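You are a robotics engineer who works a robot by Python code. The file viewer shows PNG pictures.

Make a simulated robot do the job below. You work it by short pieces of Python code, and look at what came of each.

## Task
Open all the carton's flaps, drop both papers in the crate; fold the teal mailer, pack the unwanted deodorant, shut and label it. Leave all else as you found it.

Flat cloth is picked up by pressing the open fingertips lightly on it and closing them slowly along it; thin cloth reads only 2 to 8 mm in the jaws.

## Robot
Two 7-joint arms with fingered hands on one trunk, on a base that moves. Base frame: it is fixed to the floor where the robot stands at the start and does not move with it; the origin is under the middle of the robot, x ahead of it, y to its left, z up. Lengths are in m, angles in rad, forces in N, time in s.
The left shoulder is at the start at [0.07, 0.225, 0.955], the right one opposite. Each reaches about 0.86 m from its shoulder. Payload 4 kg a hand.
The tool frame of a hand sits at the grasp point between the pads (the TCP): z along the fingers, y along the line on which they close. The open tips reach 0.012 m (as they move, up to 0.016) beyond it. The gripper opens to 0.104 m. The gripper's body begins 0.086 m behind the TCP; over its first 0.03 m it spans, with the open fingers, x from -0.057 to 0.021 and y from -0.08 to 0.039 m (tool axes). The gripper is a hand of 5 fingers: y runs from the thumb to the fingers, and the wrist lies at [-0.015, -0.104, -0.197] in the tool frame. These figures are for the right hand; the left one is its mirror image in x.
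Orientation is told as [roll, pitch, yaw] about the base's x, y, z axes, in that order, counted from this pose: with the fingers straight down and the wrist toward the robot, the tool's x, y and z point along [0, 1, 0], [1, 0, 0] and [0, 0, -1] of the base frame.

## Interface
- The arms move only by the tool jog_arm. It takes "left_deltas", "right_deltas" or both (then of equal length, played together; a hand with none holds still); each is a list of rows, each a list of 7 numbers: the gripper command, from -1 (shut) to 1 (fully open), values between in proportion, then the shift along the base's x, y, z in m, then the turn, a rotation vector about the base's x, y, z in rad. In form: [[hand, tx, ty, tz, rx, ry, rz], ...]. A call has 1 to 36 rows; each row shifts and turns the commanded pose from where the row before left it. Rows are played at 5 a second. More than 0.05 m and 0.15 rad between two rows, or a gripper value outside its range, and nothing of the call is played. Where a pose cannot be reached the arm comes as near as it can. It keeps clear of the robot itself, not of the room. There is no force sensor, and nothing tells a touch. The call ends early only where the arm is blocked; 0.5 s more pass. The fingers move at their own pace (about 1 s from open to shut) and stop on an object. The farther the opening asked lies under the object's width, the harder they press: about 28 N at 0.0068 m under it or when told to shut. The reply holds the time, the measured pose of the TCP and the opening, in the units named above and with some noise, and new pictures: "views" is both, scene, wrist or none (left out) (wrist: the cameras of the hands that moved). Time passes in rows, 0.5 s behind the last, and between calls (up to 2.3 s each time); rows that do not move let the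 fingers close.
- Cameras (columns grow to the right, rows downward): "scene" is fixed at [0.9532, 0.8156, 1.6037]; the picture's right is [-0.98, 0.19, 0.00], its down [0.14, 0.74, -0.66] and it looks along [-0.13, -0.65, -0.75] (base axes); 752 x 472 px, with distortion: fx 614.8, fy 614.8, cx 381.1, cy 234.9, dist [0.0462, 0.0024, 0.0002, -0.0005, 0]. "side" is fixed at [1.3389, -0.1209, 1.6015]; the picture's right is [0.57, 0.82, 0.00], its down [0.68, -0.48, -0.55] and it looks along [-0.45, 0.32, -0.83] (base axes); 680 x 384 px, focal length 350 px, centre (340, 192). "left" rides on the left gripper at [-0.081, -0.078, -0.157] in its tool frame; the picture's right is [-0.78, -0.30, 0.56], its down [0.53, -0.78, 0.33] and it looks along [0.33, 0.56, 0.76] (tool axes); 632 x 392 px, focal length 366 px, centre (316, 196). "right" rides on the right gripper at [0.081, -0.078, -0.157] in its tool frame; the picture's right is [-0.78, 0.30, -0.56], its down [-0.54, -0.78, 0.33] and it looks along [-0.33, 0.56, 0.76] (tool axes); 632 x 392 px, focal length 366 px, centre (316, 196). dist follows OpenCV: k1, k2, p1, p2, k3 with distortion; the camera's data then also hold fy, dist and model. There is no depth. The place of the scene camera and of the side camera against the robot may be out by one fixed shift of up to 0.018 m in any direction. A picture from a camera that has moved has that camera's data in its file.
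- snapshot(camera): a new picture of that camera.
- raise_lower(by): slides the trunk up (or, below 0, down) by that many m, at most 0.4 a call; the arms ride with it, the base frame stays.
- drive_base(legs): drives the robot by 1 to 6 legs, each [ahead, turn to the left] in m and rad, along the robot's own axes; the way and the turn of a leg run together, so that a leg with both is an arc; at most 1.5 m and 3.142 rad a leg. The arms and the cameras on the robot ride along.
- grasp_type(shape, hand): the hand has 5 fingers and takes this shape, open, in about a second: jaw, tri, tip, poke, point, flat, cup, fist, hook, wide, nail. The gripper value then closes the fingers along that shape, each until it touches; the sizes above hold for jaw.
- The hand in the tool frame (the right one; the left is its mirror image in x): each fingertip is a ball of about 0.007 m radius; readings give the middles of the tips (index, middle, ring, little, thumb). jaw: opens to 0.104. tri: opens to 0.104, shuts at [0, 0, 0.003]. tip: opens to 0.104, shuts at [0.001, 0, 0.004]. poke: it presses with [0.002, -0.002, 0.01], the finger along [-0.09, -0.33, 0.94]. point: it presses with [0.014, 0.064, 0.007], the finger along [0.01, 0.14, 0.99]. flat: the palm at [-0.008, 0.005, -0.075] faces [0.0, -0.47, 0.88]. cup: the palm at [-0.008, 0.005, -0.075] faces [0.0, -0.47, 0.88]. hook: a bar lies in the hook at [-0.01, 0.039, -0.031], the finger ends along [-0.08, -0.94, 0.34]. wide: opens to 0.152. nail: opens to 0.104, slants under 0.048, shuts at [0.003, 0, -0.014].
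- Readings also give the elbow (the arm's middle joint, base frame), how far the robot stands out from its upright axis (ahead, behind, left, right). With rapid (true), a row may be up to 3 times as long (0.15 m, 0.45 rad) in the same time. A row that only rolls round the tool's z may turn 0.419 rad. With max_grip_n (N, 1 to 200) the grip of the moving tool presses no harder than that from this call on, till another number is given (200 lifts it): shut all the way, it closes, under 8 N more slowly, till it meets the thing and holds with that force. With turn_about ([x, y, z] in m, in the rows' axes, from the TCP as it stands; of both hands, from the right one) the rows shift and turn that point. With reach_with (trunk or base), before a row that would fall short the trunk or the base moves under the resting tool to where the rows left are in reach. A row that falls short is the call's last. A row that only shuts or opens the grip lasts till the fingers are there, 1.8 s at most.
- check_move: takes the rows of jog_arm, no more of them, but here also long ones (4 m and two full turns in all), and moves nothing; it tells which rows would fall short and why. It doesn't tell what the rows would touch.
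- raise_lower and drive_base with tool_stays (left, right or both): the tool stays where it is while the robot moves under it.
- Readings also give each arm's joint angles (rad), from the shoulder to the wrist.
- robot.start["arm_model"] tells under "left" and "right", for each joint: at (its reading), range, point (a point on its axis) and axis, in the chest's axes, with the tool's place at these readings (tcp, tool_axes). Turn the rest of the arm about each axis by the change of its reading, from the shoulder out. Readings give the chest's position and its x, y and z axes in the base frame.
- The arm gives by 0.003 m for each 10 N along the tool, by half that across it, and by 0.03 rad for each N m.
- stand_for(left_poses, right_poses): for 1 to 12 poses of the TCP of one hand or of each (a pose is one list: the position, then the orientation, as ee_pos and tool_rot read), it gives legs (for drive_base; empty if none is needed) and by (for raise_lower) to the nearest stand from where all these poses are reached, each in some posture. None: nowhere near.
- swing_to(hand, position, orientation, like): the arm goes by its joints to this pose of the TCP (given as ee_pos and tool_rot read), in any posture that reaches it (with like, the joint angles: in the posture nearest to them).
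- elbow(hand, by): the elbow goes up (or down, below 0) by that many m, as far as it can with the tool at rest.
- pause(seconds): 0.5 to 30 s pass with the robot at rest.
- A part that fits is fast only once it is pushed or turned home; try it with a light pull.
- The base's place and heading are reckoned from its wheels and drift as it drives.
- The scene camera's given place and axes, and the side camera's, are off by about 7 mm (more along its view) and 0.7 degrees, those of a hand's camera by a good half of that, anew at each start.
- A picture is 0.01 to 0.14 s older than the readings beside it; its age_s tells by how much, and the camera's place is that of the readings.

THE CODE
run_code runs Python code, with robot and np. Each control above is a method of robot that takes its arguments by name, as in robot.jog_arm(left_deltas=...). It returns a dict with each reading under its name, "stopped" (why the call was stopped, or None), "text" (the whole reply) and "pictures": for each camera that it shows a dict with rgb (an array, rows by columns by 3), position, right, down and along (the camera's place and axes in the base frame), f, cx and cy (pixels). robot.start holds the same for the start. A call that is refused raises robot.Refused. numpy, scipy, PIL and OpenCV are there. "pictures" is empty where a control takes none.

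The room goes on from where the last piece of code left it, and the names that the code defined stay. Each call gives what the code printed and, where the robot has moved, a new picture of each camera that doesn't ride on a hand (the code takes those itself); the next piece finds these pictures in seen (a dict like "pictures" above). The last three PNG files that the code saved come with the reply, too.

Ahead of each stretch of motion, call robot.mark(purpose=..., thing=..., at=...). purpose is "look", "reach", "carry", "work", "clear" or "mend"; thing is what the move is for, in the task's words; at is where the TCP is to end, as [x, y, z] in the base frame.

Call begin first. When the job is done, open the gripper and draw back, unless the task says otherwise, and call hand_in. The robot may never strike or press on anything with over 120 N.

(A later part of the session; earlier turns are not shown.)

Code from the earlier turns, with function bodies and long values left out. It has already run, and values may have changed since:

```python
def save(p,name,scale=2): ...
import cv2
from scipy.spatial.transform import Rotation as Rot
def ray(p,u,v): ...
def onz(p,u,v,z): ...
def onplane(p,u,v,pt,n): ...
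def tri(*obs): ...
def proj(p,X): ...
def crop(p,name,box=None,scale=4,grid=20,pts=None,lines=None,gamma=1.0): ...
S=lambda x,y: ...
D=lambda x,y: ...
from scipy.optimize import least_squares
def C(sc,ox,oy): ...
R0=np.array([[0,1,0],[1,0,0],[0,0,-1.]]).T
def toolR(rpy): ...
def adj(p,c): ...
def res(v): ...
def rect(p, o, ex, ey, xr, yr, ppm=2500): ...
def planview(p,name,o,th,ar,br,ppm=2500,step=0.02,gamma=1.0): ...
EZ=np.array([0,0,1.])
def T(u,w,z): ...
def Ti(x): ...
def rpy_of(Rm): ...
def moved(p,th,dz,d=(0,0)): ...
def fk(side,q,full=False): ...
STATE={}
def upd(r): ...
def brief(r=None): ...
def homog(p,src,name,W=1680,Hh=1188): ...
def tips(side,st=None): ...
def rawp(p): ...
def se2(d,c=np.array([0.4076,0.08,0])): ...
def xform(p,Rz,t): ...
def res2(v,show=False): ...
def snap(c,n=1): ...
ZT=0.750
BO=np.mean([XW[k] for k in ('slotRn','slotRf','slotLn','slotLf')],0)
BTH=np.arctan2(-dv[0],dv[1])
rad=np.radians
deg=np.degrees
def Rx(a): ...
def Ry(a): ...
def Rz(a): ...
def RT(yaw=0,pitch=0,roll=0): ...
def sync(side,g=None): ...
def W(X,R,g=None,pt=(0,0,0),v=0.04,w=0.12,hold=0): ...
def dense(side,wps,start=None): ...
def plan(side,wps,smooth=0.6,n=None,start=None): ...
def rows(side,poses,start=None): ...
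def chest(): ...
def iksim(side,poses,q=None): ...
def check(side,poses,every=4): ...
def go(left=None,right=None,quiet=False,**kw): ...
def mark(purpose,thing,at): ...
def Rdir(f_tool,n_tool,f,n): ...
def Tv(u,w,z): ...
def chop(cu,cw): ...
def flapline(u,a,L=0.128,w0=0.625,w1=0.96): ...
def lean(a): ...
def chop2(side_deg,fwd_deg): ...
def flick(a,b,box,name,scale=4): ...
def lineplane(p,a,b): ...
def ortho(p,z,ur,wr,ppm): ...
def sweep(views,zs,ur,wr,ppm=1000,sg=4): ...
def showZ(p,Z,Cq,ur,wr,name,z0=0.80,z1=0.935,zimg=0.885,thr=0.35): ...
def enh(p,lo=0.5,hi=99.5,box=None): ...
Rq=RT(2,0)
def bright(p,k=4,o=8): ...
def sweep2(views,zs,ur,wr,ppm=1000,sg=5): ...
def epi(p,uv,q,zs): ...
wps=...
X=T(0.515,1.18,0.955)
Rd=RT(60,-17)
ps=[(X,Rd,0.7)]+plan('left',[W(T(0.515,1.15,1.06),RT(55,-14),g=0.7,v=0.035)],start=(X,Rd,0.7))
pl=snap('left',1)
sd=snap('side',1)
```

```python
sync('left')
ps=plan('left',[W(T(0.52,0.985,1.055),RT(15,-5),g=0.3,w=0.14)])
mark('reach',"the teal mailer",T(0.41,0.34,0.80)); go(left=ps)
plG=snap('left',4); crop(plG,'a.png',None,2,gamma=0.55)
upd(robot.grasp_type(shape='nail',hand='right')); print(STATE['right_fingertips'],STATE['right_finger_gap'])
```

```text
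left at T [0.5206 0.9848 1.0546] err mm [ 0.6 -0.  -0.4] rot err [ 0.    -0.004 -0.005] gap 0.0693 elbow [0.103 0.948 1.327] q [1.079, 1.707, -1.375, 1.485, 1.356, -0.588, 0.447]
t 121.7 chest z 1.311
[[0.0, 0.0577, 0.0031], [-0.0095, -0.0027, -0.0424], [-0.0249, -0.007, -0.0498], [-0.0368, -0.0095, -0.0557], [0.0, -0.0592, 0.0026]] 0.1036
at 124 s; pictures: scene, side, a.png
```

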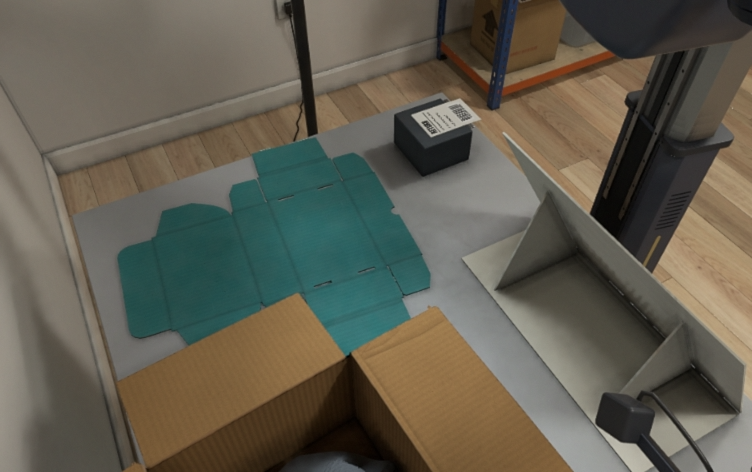

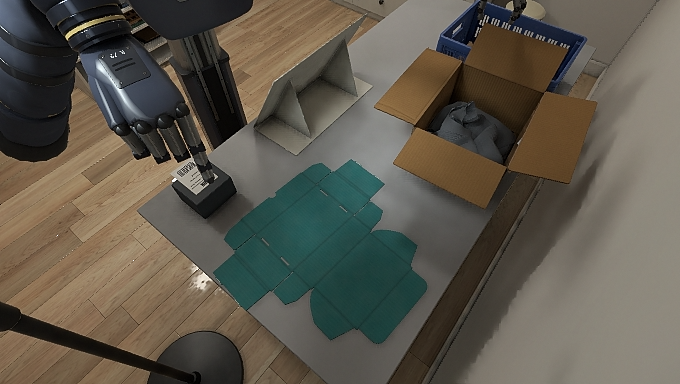

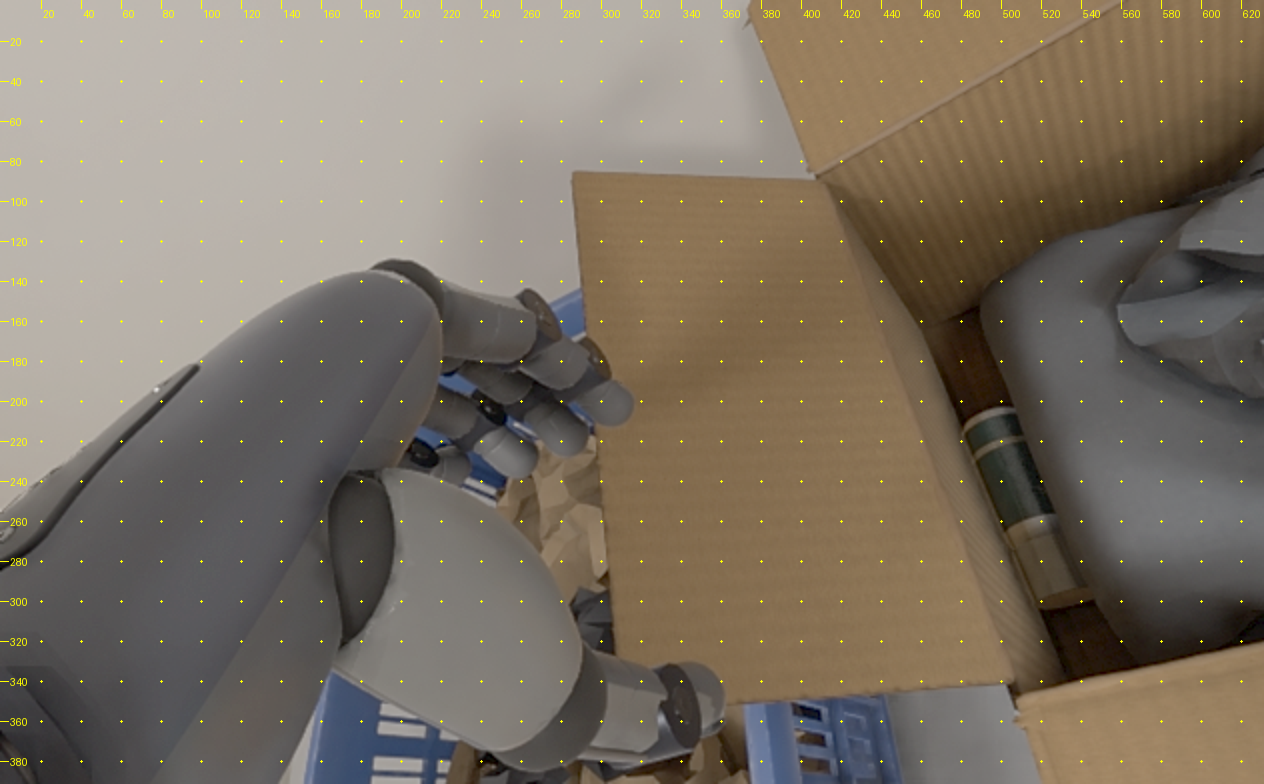

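```python
BF=dict(o=BO.copy(),th=BTH)
def Bx(): 
    th=BF['th']; return np.array([np.cos(th),np.sin(th),0]),np.array([-np.sin(th),np.cos(th),0])
def B(a,b,z):  # mm in the blank's frame, z above the table
    ea,eb=Bx(); return np.array([BF['o'][0],BF['o'][1],ZT])+(a*ea+b*eb+z*EZ)/1000
def Bi(x):
    ea,eb=Bx(); d=np.array(x)-[BF['o'][0],BF['o'][1],ZT]; return 1000*np.array([d@ea,d@eb,d[2]])
def RB(yaw=0,pitch=0,roll=0): return Rz(deg(BF['th'])+yaw)@Ry(pitch)@Rx(roll)@R0
sync('right',1.0)
ps=plan('right',[W(B(-118,-22,70),RB(0,-8),g=-0.15)]); check('right',ps,3)
```

```text
0 tcp [0.428 0.07  1.255] elbow [ 0.168 -0.042  1.211] wrist [0.322 0.079 1.452] q [ 1.15  0.57 -0.46  1.87  0.78 -2.01  0.61] err 0.0000
3 tcp [0.398 0.109 1.162] elbow [ 0.123 -0.043  1.144] wrist [0.287 0.115 1.356] q [ 0.86  0.61 -0.5   2.12  0.68 -1.89  0.72] err 0.0000
6 tcp [0.364 0.152 1.057] elbow [ 0.06  -0.036  1.089] wrist [0.247 0.156 1.247] q [ 0.56  0.64 -0.63  2.27  0.43 -1.69  0.82] err 0.0000
9 tcp [0.331 0.195 0.952] elbow [-0.001 -0.017  1.053] wrist [0.207 0.197 1.138] q [ 0.3   0.63 -0.82  2.25  0.09 -1.45  0.91] err 0.0000
12 tcp [0.297 0.238 0.848] elbow [-0.048  0.013  1.027] wrist [0.167 0.237 1.03 ] q [ 0.11  0.57 -0.97  2.07 -0.25 -1.2   1.04] err 0.0000
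14 tcp [0.288 0.25  0.82 ] elbow [-0.057  0.024  1.021] wrist [0.157 0.248 1.001] q [ 0.07  0.54 -1.    2.   -0.34 -1.13  1.09] err 0.0001
15 rows; every row is in reach
right fingertips at the last pose, as now bent (base frame): [[0.852, 0.034, 0.825], [0.787, 0.012, 0.865], [0.786, -0.005, 0.873], [0.786, -0.016, 0.88], [0.738, 0.011, 0.809]]
at 124 s; pictures: scene, side
```

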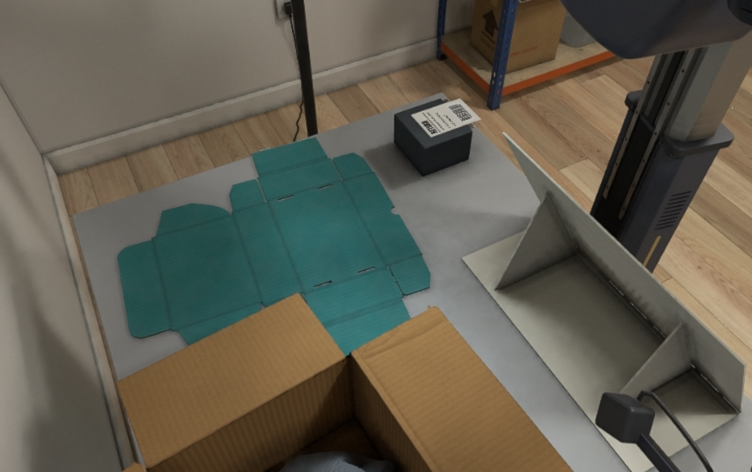

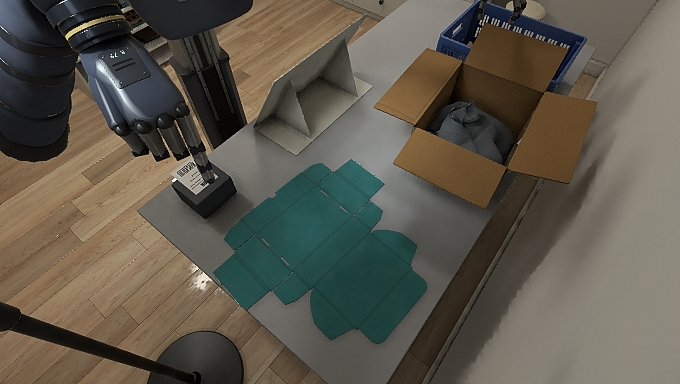

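```python
mark('reach',"the teal mailer's front wall",ps[-1][0]); go(right=ps)
print(STATE['right_fingertips'])
pr=snap('right',4); sc=snap('scene',4); sd=snap('side',4)
OUT=[(-142,-113),(-142,113),(-137,160),(-124,183),(-78,183),(-78,116),(-75,185),(-68,257),(68,257),(75,185),(78,183),(124,183),(137,160),(142,113),(142,-113),(137,-160),(124,-183),(78,-183),(75,-185),(68,-257),(-68,-257),(-75,-185),(-78,-183),(-124,-183),(-137,-160),(-142,-113)]
crop(pr,'a.png',None,2,gamma=0.6,lines=[[B(a,b,2) for a,b in OUT]],pts=tips('right'))
crop(pr,'b.png',(240,170,380,380),6,gamma=0.6,pts=tips('right'))
crop(sc,'c.png',(340,90,500,240),7,gamma=0.6,pts=tips('right'))
```

```text
right at T [0.2896 0.2499 0.8184] err mm [ 1.   0.3 -1.6] rot err [0.003 0.005 0.002] gap 0.0428 elbow [-0.014 -0.006  1.044] q [0.272, 0.621, -1.246, 1.993, -0.297, -1.189, 1.297]
t 127.6 chest z 1.3116
[[0.0005, 0.0287, -0.0147], [-0.0093, -0.0038, -0.0469], [-0.025, -0.0064, -0.0562], [-0.0363, -0.0085, -0.0628], [0.0009, -0.0294, -0.0149]]
at 129 s; pictures: scene, side, a.png, b.png, c.png
```

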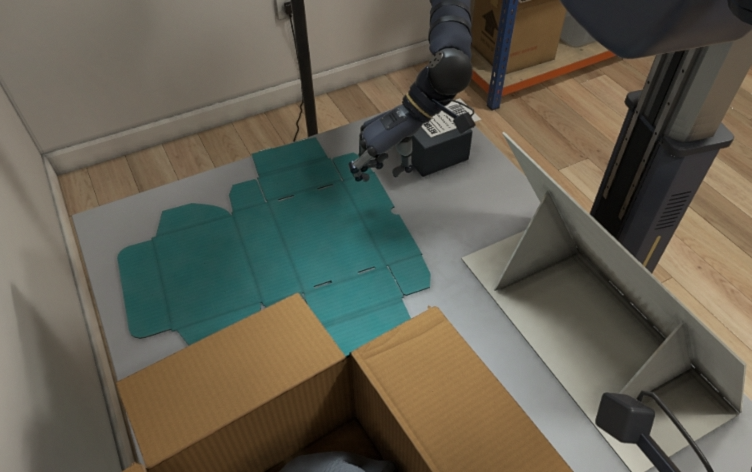

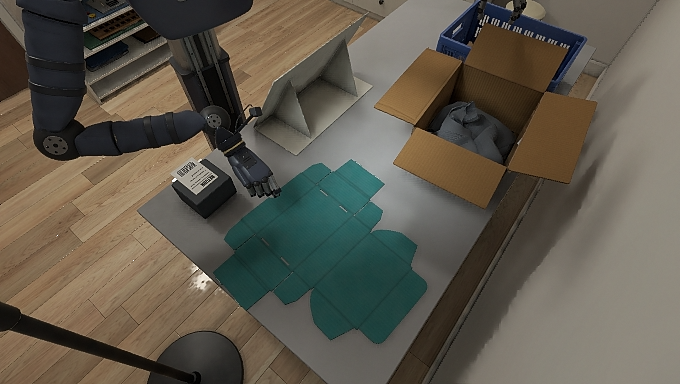

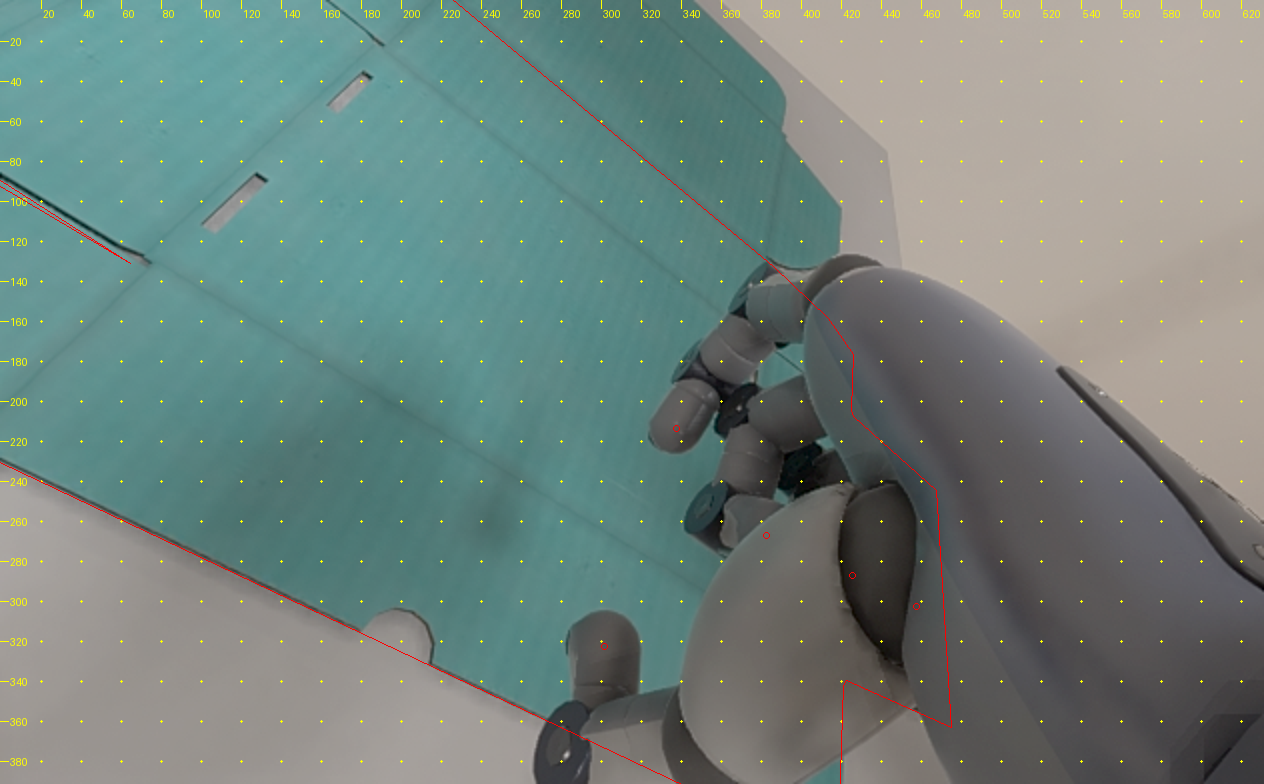

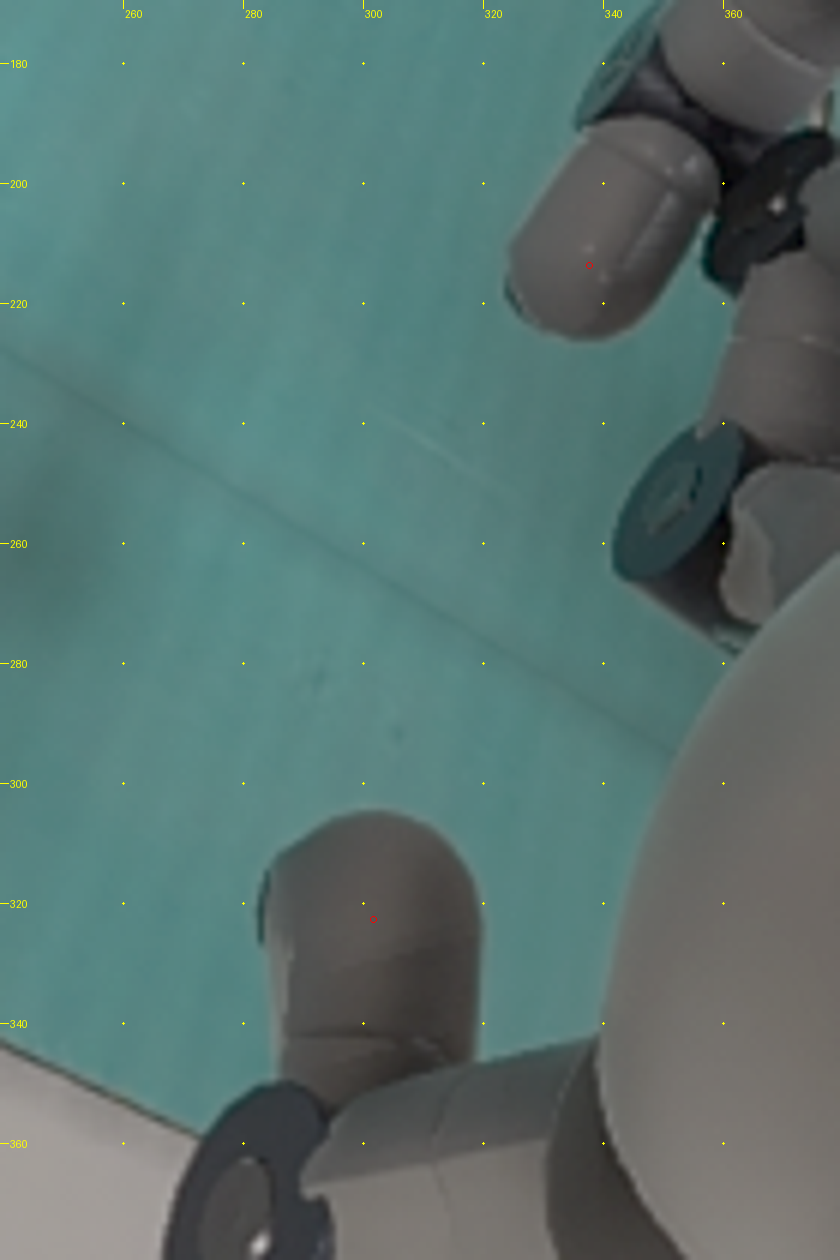

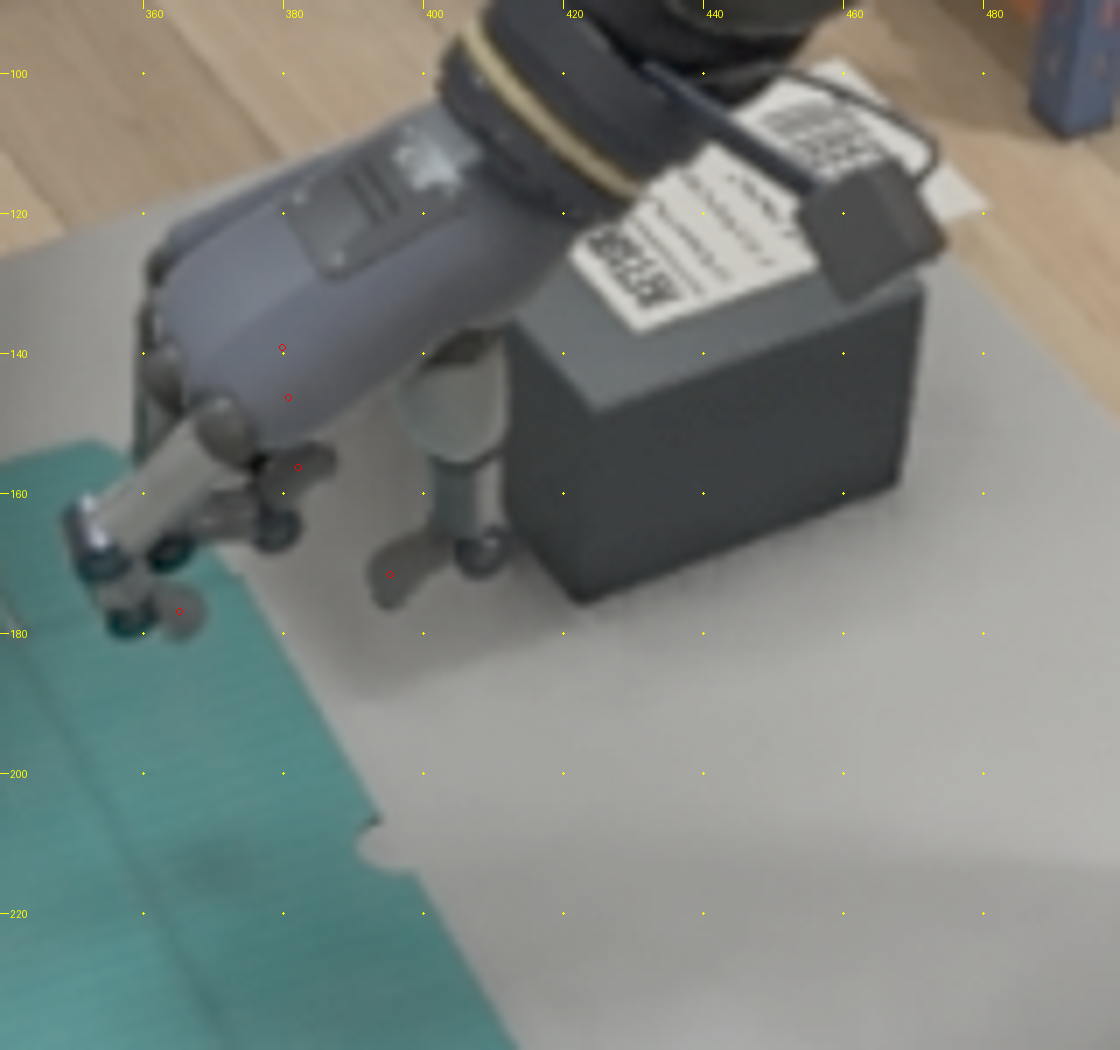

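```python
def tool_of(side,X): return (np.array(X)-np.array(STATE[side+'_ee_pos']))@toolR(STATE[side+'_tool_rot'])
for n,a,b in [('thumb IP',(281,376),(408.5,168)),('index DIP',(342,180),(358,178)),('index PIP',(370,146),(354,169)),('mid DIP',(351,252),(379,165))]:
    x,e=tri((pr,*a),(sc,*b)); print(n,tool_of('right',x),np.round(e,4))
sync('left')
RH=RB(-80,0)
wps=[W(T(0.47,0.70,1.06),RT(-25,-2),g=0.0,w=0.14),W(T(0.43,0.42,0.98),RB(-70,0),g=-0.3,w=0.14),W(B(5,75,90),RH,g=-0.4),W(B(5,74,19),RH,v=0.02)]
ps=plan('left',wps); check('left',ps,4)
```

```text
thumb IP [ 0.0058 -0.0523 -0.022 ] [0.0004 0.0004]
index DIP [ 0.0066  0.0447 -0.02  ] [0.0006 0.0006]
index PIP [ 0.0086  0.0546 -0.0426] [0.0018 0.0018]
mid DIP [-0.0024  0.003  -0.0331] [0.0008 0.0008]
0 tcp [0.52  0.98  1.054] elbow [0.1   0.948 1.328] wrist [0.398 0.966 1.242] q [ 1.08  1.71 -1.38  1.5   1.36 -0.59  0.44] err 0.0000
4 tcp [0.495 0.838 1.057] elbow [0.093 0.948 1.332] wrist [0.38  0.864 1.248] q [ 1.08  1.74 -1.35  1.86  1.29 -0.63  0.43] err 0.0000
8 tcp [0.468 0.684 1.055] elbow [0.139 0.939 1.308] wrist [0.377 0.749 1.248] q [ 1.1   1.58 -1.31  2.08  1.23 -0.73  0.37] err 0.0000
12 tcp [0.446 0.533 1.012] elbow [0.233 0.889 1.253] wrist [0.397 0.629 1.208] q [ 1.09  1.21 -1.35  2.06  1.21 -0.79  0.15] err 0.0000
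16 tcp [0.428 0.4   0.947] elbow [0.308 0.79  1.196] wrist [0.421 0.505 1.144] q [ 1.07  0.8  -1.45  1.82  1.27 -0.79 -0.15] err 0.0000
20 tcp [0.421 0.334 0.824] elbow [0.314 0.706 1.134] wrist [0.428 0.439 1.021] q [ 0.93  0.5  -1.53  1.42  1.32 -0.62 -0.45] err 0.0000
24 tcp [0.42  0.333 0.769] elbow [0.301 0.684 1.109] wrist [0.428 0.438 0.966] q [ 0.85  0.42 -1.54  1.24  1.4  -0.55 -0.62] err 0.0000
25 rows; every row is in reach
left fingertips at the last pose, as now bent (base frame): [[0.907, 0.1, 0.765], [0.923, 0.106, 0.765], [0.938, 0.111, 0.769], [0.954, 0.115, 0.782], [0.883, 0.179, 0.766]]
at 132 s; pictures: scene, side
```

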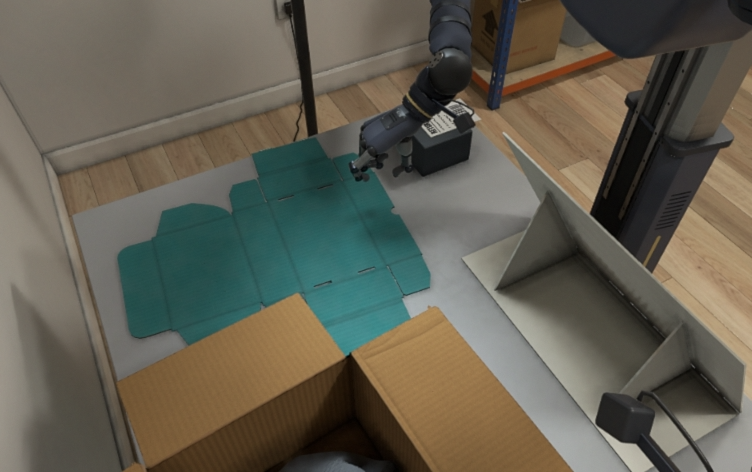

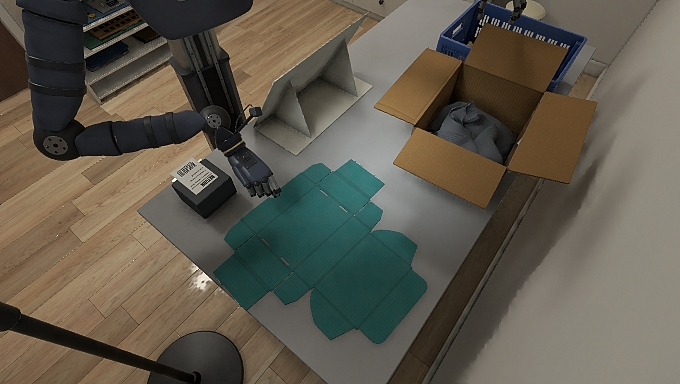

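```python
mark('reach',"the teal mailer",B(5,74,10)); go(left=ps)
print(STATE['left_fingertips']); print([Bi(x).round(1) for x in tips('left')])
for z in (14,11,8):
    go(left=plan('left',[W(B(5,74,z),RH,v=0.004)],smooth=0))
    print(z,[Bi(x).round(1).tolist() for x in tips('left')],STATE['left_fingertips'])
    if Bi(STATE['left_ee_pos'])[2]-z>2.5: break
```

```text
left at T [0.4202 0.3334 0.77  ] err mm [-0.3  0.2  1. ] rot err [ 0.003 -0.003  0.007] gap 0.0327 elbow [0.298 0.682 1.105] q [0.848, 0.422, -1.529, 1.237, 1.377, -0.548, -0.604]
t 137.1 chest z 1.3115
[[-0.0075, 0.0234, 0.0038], [0.0109, 0.0211, 0.0045], [0.0262, 0.0241, 0.0003], [0.0435, 0.0267, -0.0125], [0.0003, -0.0234, 0.0031]]
[array([ 1.6, 49.9, 16.1]), array([19.2, 55.4, 15.5]), array([34.8, 55.2, 19.8]), array([52.3, 55.8, 32.6]), array([ 0.8, 97.3, 16.9])]
left at T [0.4216 0.3325 0.7647] err mm [ 1.3 -0.3  0.7] rot err [ 0.003 -0.003  0.007] gap 0.0328 elbow [0.298 0.682 1.108] q [0.84, 0.415, -1.525, 1.222, 1.388, -0.543, -0.623]
t 137.7 chest z 1.3115
14 [[4.6, 50.7, 10.7], [20.7, 54.6, 10.2], [36.3, 54.4, 14.5], [53.7, 55.0, 27.3], [2.3, 96.5, 11.6]] [[-0.0057, 0.0221, 0.0039], [0.0109, 0.0211, 0.0045], [0.0262, 0.0241, 0.0003], [0.0435, 0.0267, -0.0125], [0.0003, -0.0234, 0.0031]]
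left at T [0.4225 0.332  0.7646] err mm [ 2.3 -0.5  3.6] rot err [ 0.003 -0.003  0.007] gap 0.0316 elbow [0.298 0.679 1.106] q [0.84, 0.412, -1.524, 1.215, 1.391, -0.545, -0.627]
t 138.4 chest z 1.3109
11 [[5.5, 50.3, 10.6], [21.7, 54.3, 10.1], [37.2, 54.0, 14.4], [54.7, 54.6, 27.2], [3.2, 96.1, 11.5]] [[-0.0057, 0.0221, 0.0039], [0.0109, 0.0211, 0.0045], [0.0262, 0.0241, 0.0003], [0.0435, 0.0267, -0.0125], [0.0003, -0.0234, 0.0031]]
at 138 s; pictures: scene, side
```

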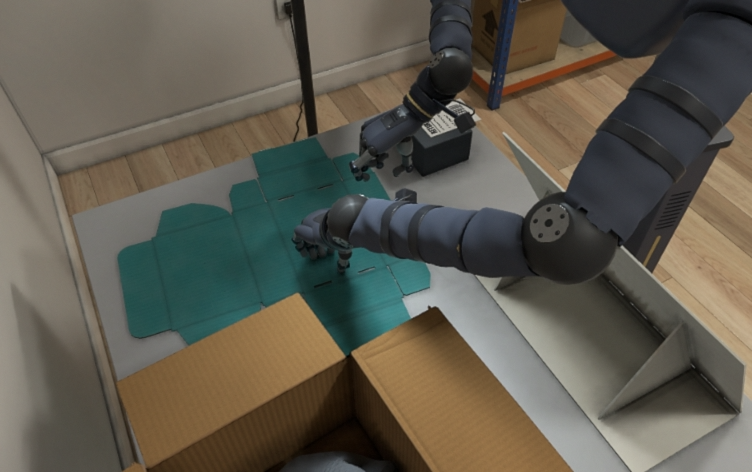

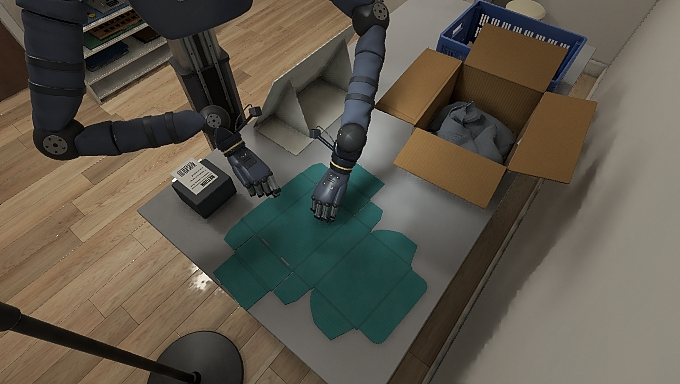

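```python
sync('right')
th=np.array([0.0009,-0.0294,-0.0149]); Rs=RB(0,-6)
def thumb(side='right'): return Bi(tips(side)[4])
mark('reach',"the teal mailer's front wall",B(-126,-28,-2))
go(right=plan('right',[W(B(-156,-28,14),Rs,pt=th,v=0.02)]))
print(thumb())
for z in (11,8.5,6):
    go(right=plan('right',[W(B(-156,-28,z),Rs,pt=th,v=0.004)],smooth=0))
    print(z,thumb(),STATE['right_fingertips'][4])
    if thumb()[2]-z>1.0: break
pr=snap('right',2); crop(pr,'a.png',(180,170,400,392),5,gamma=0.6,pts=tips('right'))
```

```text
right at T [0.2796 0.2431 0.7525] err mm [-0.8 -0.9  0.2] rot err [-0.002 -0.003 -0.002] gap 0.0432 elbow [-0.019  0.002  1.036] q [0.236, 0.588, -1.271, 1.789, -0.36, -1.04, 1.377]
t 140.0 chest z 1.3098
[-158.2101  -27.6774   14.3394]
right at T [0.2805 0.2434 0.7487] err mm [ 0.  -0.3 -0.6] rot err [-0.002 -0.003  0.   ] gap 0.0432 elbow [-0.019  0.002  1.034] q [0.234, 0.585, -1.271, 1.78, -0.365, -1.033, 1.381]
t 140.6 chest z 1.3098
11 [-157.3144  -27.3048   10.5394] [0.0019, -0.0306, -0.0152]
right at T [0.2794 0.243  0.7469] err mm [-1.  -1.   0.1] rot err [-0.003 -0.001  0.   ] gap 0.0433 elbow [-0.018  0.008  1.03 ] q [0.232, 0.581, -1.271, 1.772, -0.367, -1.026, 1.382]
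t 141.2 chest z 1.3098
8.5 [-157.4111  -28.6011    8.9106] [0.0011, -0.0296, -0.0152]
right at T [0.2794 0.2435 0.7466] err mm [-1.1 -0.6  2.3] rot err [-0.003  0.     0.001] gap 0.0442 elbow [-0.017  0.004  1.031] q [0.234, 0.579, -1.269, 1.768, -0.363, -1.026, 1.381]
t 141.8 chest z 1.3106
6 [-157.8498  -29.4201    8.9021] [-0.0001, -0.03, -0.0155]
at 142 s; pictures: scene, side, a.png
```

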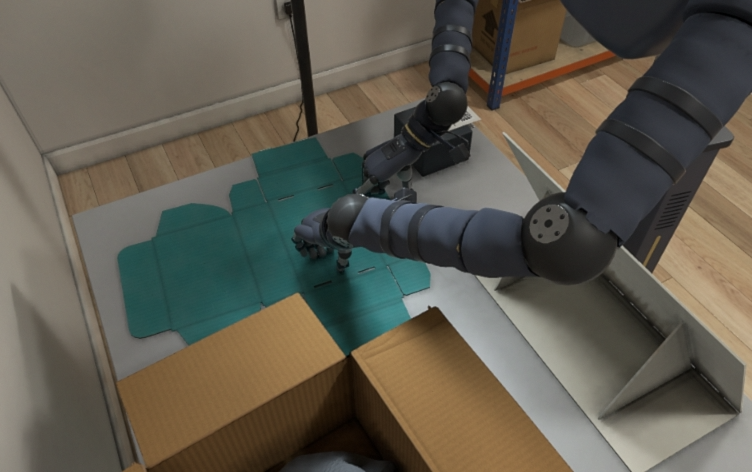

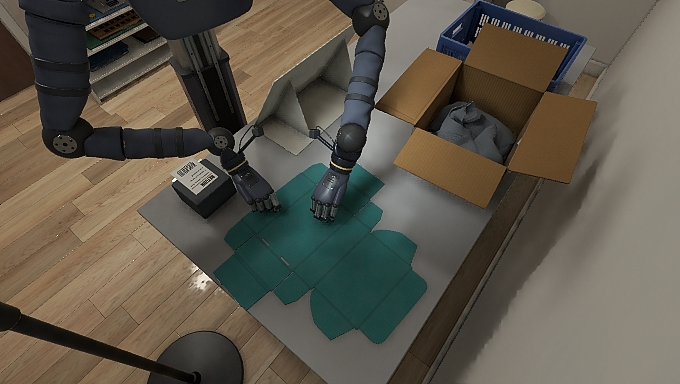

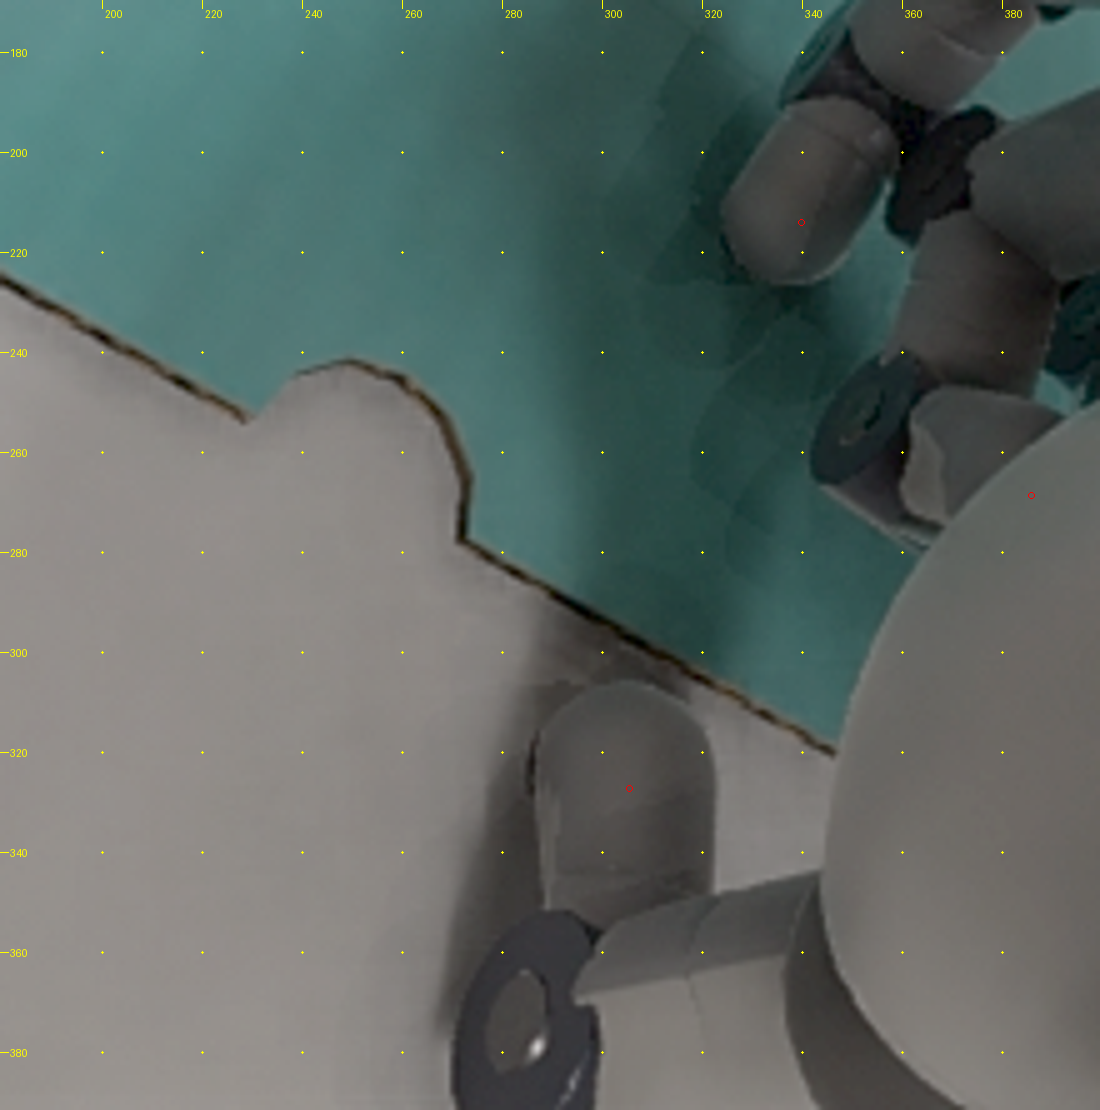

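```python
mark('work',"the teal mailer's front wall",B(-112,-28,-4))
go(right=plan('right',[W(B(-153,-28,7.3),Rs,pt=th,v=0.004),W(B(-141,-28,7.3),Rs,pt=th,v=0.004)],smooth=0))
print(thumb(),STATE['right_fingertips'][4])
pr2=snap('right',2); crop(pr2,'a.png',(180,170,400,392),5,gamma=0.6,pts=tips('right'),lines=[[B(-142,40,2.3),B(-142,-70,2.3)]])
```

```text
right at T [0.292  0.242  0.7458] err mm [-3.3 -1.3  0.2] rot err [-0.006  0.005  0.001] gap 0.0452 elbow [-0.009  0.004  1.036] q [0.272, 0.571, -1.281, 1.744, -0.328, -1.019, 1.374]
t 143.1 chest z 1.3109
[-146.0657  -27.717     6.8475] [0.0018, -0.0311, -0.0142]
at 143 s; pictures: scene, side, a.png
```

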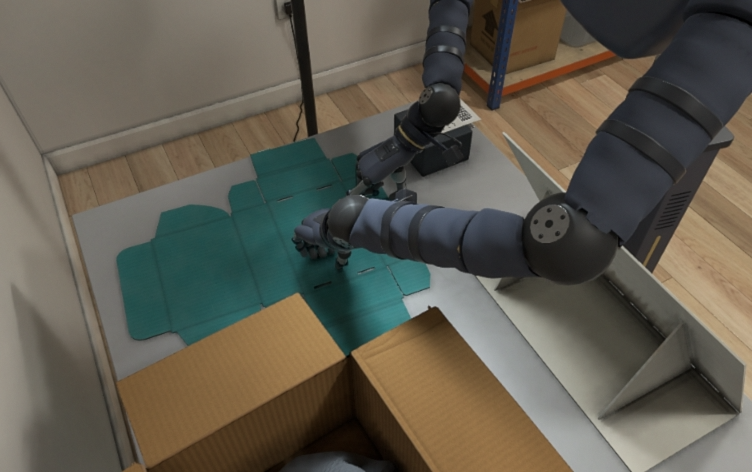

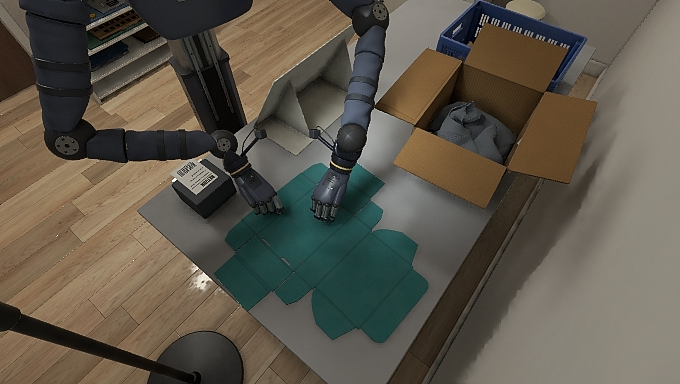

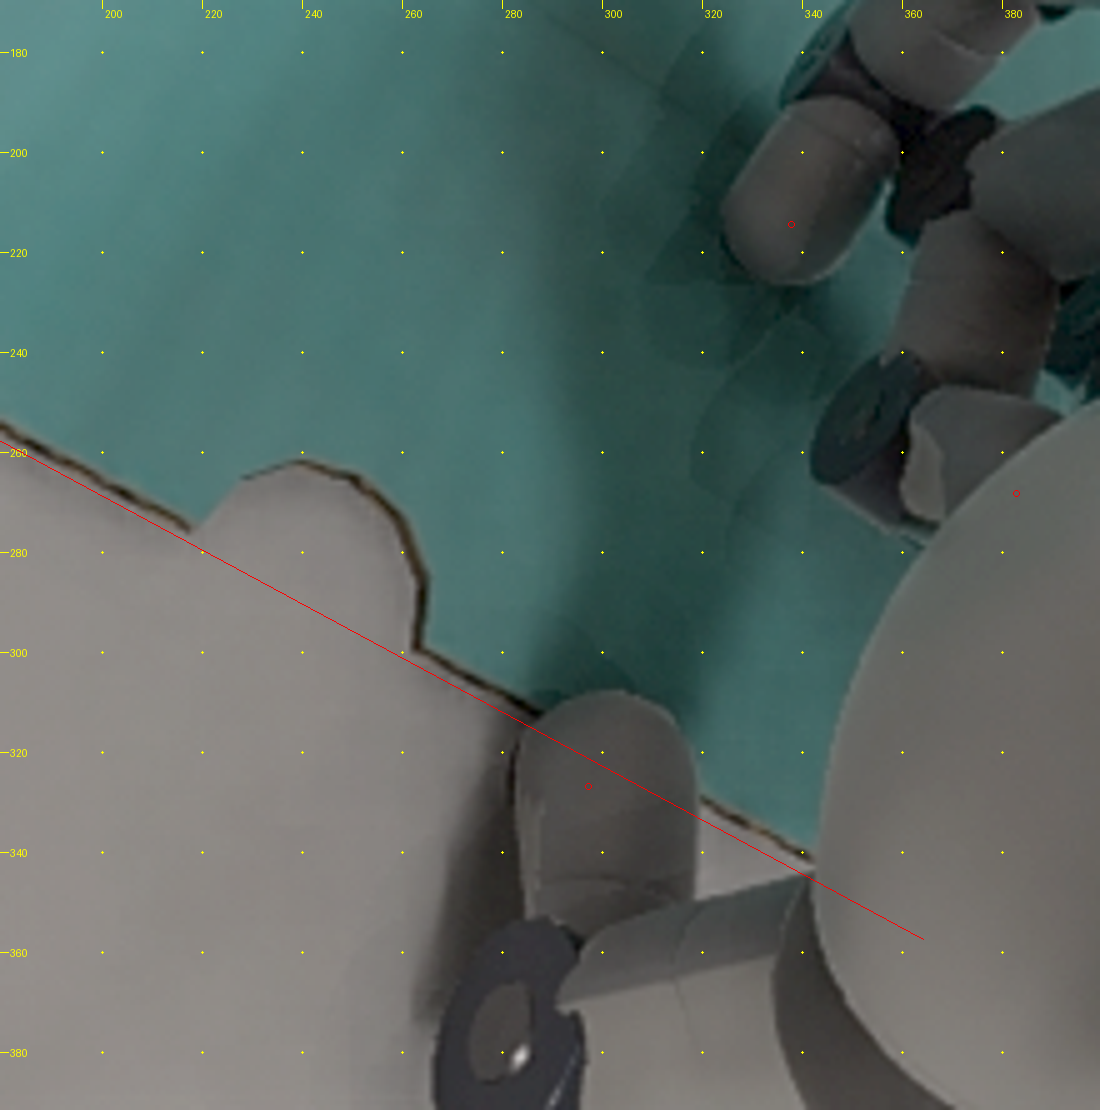

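```python
def arcpt(h,r,ang,b): return B(h[0]-r*np.cos(rad(ang)),b,h[1]+r*np.sin(rad(ang)))
h=(-72.5,1.0)
wps=[W(arcpt(h,71,6.5+t,-28),RB(0,-6+0.6*t),pt=th,v=0.004) for t in (3,6,9,12)]
go(right=plan('right',wps,smooth=0))
print(thumb(),STATE['right_fingertips'][4])
pr2=snap('right',2); crop(pr2,'a.png',(0,100,400,392),3,gamma=0.6,pts=tips('right'),lines=[[B(-141,140,2.3),B(-141,-70,2.3)]])
```

```text
right at T [0.2951 0.2406 0.7565] err mm [ 0.6 -1.6 -1.5] rot err [-0.004 -0.003  0.002] gap 0.0441 elbow [0.008 0.002 1.04 ] q [0.337, 0.571, -1.269, 1.773, -0.11, -1.087, 1.255]
t 145.3 chest z 1.3109
[-140.2626  -28.064    22.159 ] [0.0025, -0.0301, -0.0151]
at 145 s; pictures: scene, side, a.png
```

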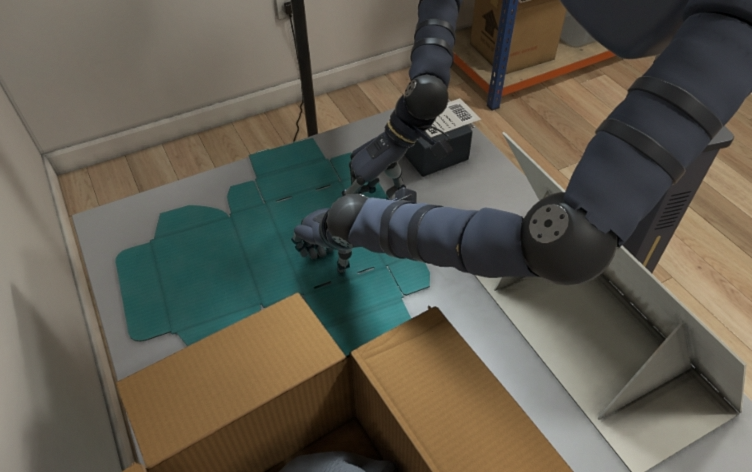

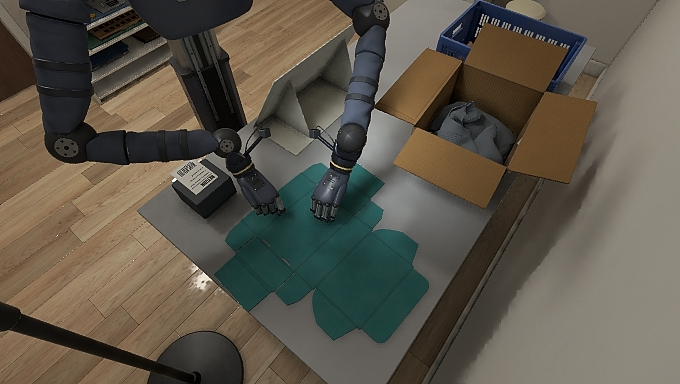

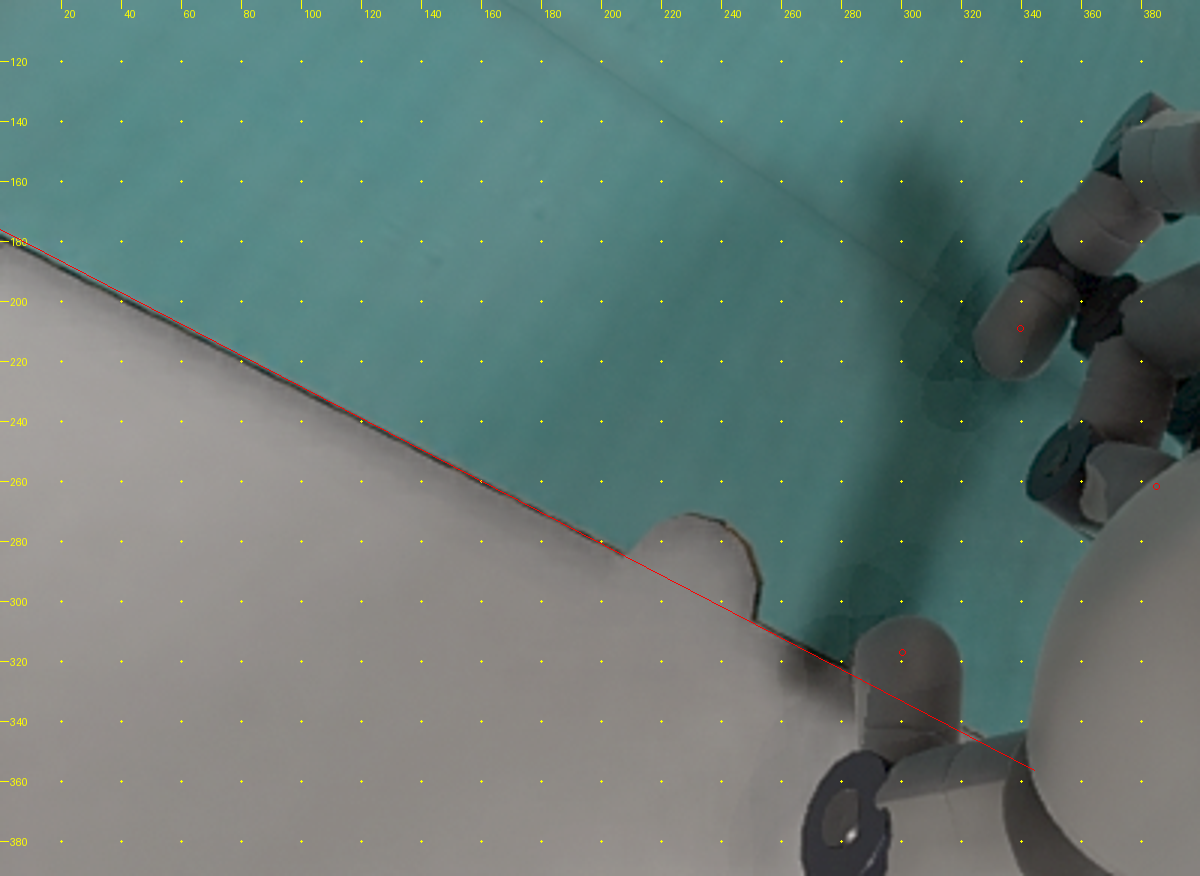

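```python
def mir(P): return [(a,-b) for a,b in P]
earF=[(-78,113),(-78,181),(-80,183),(-124,183),(-137,160),(-140,113)]; earB=[(-a,b) for a,b in earF]
dust=[(146,105),(148,115),(153,126),(163,137),(180,149),(208,164),(260,164),(280,105)]
inner=[(-71,191),(-68,257),(-52,257),(-50,260),(-28,260),(-26,257),(26,257),(28,260),(50,260),(52,257),(68,257),(71,191)]
PAN={'floor':(None,None,None,[(-74,-116),(-74,116),(74,116),(74,-116)]),
 'F':('floor',(-74,0),(0,1),[(-74,-113),(-142,-113),(-142,-11),(-134,-8),(-131,0),(-134,8),(-142,11),(-142,113),(-74,113)]),
 'K':('floor',(74,0),(0,-1),[(74,-113),(142,-113),(142,113),(74,113)]),
 'FL':('F',(0,113),(1,0),earF),'FR':('F',(0,-113),(-1,0),mir(earF)),'KL':('K',(0,113),(1,0),earB),'KR':('K',(0,-113),(-1,0),mir(earB)),
 'L1':('floor',(0,116),(1,0),[(-75,116),(-75,185),(75,185),(75,116)]),'R1':('floor',(0,-116),(-1,0),mir([(-75,116),(-75,185),(75,185),(75,116)])),
 'L2':('L1',(0,185),(1,0),[(-71,185),(-71,191),(71,191),(71,185)]),'R2':('R1',(0,-185),(-1,0),mir([(-71,185),(-71,191),(71,191),(71,185)])),
 'L3':('L2',(0,191),(1,0),inner),'R3':('R2',(0,-191),(-1,0),mir(inner)),
 'lid':('K',(142,0),(0,-1),[(142,-105),(287,-105),(287,105),(142,105)]),
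 'DL':('lid',(0,105),(1,0),dust),'DR':('lid',(0,-105),(-1,0),mir(dust)),
 'tuck':('lid',(287,0),(0,-1),[(287,-100),(328,-100),(339,-97),(347,-89),(350,-78),(350,78),(347,89),(339,97),(328,100),(287,100)])}
ANG={k:0.0 for k in PAN if k!='floor'}
POSE=dict(x=BF['o'][0],y=BF['o'][1],th=deg(BF['th']),z=0.0,rx=0.0,ry=0.0)
def frames(ang=None,pose=None):
    ang=ang or ANG; pose=pose or POSE
    Fr={'floor':(Rz(pose['th'])@Ry(pose['ry'])@Rx(pose['rx']),np.array([pose['x'],pose['y'],ZT+0.0012+pose['z']]))}
    for k,(par,hp,hd,poly) in PAN.items():
        if par is None: continue
        Rp,tp=Fr[par]; Rh=Rot.from_rotvec(np.array([hd[0],hd[1],0.])*rad(ang[k])).as_matrix(); h=np.array([hp[0],hp[1],0.])/1000
        Fr[k]=(Rp@Rh,tp+Rp@(h-Rh@h))
    return Fr
def PP(k,a,b,n=0,ang=None,pose=None):
    R_,t=frames(ang,pose)[k]; return t+R_@np.array([a,b,n])/1000
def wire(ang=None,pose=None,keys=None):
    Fr=frames(ang,pose); out=[]
    for k,(par,hp,hd,poly) in PAN.items():
        if keys and k not in keys: continue
        R_,t=Fr[k]; Pn=np.array([(a,b,0) for a,b in poly+[poly[0]]])/1000; out.append(t+Pn@R_.T)
    return out
def teal(p):
    a=p['rgb'].astype(np.float32)+4; return (0.5*(a[...,1]+a[...,2])-a[...,0])/(a.sum(2)/3)
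SAMP=[]
for k,(par,hp,hd,poly) in PAN.items():
    c=np.mean(poly,0)
    for p0,p1 in zip(poly,poly[1:]+poly[:1]):
        p0=np.array(p0,float);p1=np.array(p1,float);L=np.linalg.norm(p1-p0)
        if L<8: continue
        d=(p1-p0)/L
        for s in np.arange(4,L-2,6): SAMP.append((k,p0+d*s,d,c))
def samples(ang,pose):
    Fr=frames(ang,pose); X=[];Dd=[]
    for k,q,d,c in SAMP:
        R_,t=Fr[k]; X.append(t+R_[:,:2]@q/1000); Dd.append(R_[:,:2]@d)
    return np.array(X),np.array(Dd)
def silmask(p,ang,pose,sc=3):
    h,w=p['rgb'].shape[:2]; M=np.zeros((h*sc,w*sc),np.uint8)
    for Wl in wire(ang,pose):
        if ((Wl-p['position'])@p['along']).min()<0.02: continue
        cv2.fillPoly(M,[np.round((proj(p,Wl)+0.5)*sc*16).clip(-1e6,1e6).astype(np.int32)],1,shift=4)
    return M
from scipy.ndimage import map_coordinates
def fit(views,free,ranges=(8,4,2.5,2),verbose=True,apply=True):
    ang=dict(ANG); pose=dict(POSE); TL=[teal(p) for p in views]
    scl={'x':1e-3,'y':1e-3,'z':1e-3}
    def setv(v):
        a=dict(ang);q=dict(pose)
        for k,x in zip(free,v):
            if k in q: q[k]+=x*scl.get(k,1)
            else: a[k]+=x
        return a,q
    for rg in ranges:
        X,Dd=samples(ang,pose); O=[]
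        for p,tl in zip(views,TL):
            M=silmask(p,ang,pose); h,w=tl.shape
            uv=proj(p,X); tv=proj(p,X+Dd*0.002)-uv; tv/=np.linalg.norm(tv,axis=1)[:,None]+1e-9; nv=np.stack([-tv[:,1],tv[:,0]],1)
            ok=(uv[:,0]>3)&(uv[:,0]<w-4)&(uv[:,1]>3)&(uv[:,1]<h-4)&(((X-p['position'])@p['along'])>0.03)
            mm=lambda U:map_coordinates(M,[(U[:,1]+0.5)*3,(U[:,0]+0.5)*3],order=0,mode='nearest')
            a1=mm(uv+1.5*nv)|mm(uv+3*nv); a2=mm(uv-1.5*nv)|mm(uv-3*nv); ok&=(a1!=a2); nv[a1>0]*=-1
            ss=np.arange(-rg-1.5,rg+1.51,0.25); I=[];tg=[]
            for i in np.where(ok)[0]:
                U=uv[i]+ss[:,None]*nv[i]; pr_=map_coordinates(tl,[U[:,1],U[:,0]],order=1,mode='nearest')
                g=pr_[:-12]-pr_[12:]; j=np.argmax(g)
                if g[j]>0.22 and 0<j<len(g)-1 and pr_[j+12]<0.25:
                    seg=pr_[j:j+13]; s=ss[j]+0.25*np.sum(np.clip((seg-seg[-1])/(seg[0]-seg[-1]),0,1))-0.125
                    I.append(i);tg.append(uv[i]+s*nv[i])
            if I: O.append((p,np.array(I),np.array(tg),nv[I]))
        def rs(v):
            Xn,_=samples(*setv(v)); return np.concatenate([((proj(p,Xn[I])-tg)*nv).sum(1) for p,I,tg,nv in O]+[v*0.02])
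        s=least_squares(rs,np.zeros(len(free)),loss='cauchy',f_scale=max(0.6,rg/4),diff_step=None,x_scale=1.0)
        ang,pose=setv(s.x)
    r=rs(s.x*0)
    if verbose:
        cnt={}
        for p,I,tg,nv in O:
            for i in I: cnt[SAMP[i][0]]=cnt.get(SAMP[i][0],0)+1
        print('n',cnt,'med res',np.median(np.abs(r)).round(2)); print({k:round(float((pose if k in pose else ang)[k]),4 if k in 'xyz' else 1) for k in free},'centre T',Ti([pose['x'],pose['y'],0]).round(4))
    if apply:
        ANG.update(ang);POSE.update(pose); BF['o']=np.array([POSE['x'],POSE['y'],ZT]); BF['th']=rad(POSE['th'])
    return ang,pose
print(POSE)
sc=snap('scene',2); sd=snap('side',2)
fit([sc,sd,pr2],['x','y','th'])
crop(sc,'a.png',(100,120,450,380),4,gamma=0.7,lines=wire(),grid=0)
```

```text
{'x': np.float64(0.9072085131980985), 'y': np.float64(0.06675035059642778), 'th': np.float64(10.975351447219936), 'z': 0.0, 'rx': 0.0, 'ry': 0.0}
n {'F': 49, 'FL': 32, 'FR': 26, 'KR': 52, 'R1': 1, 'L3': 35, 'R3': 80, 'lid': 10, 'DL': 38, 'DR': 82, 'tuck': 86, 'KL': 18} med res 0.29
{'x': 0.9087, 'y': 0.068, 'th': 11.8} centre T [0.4099 0.2608 0.    ]
at 145 s; pictures: a.png
```

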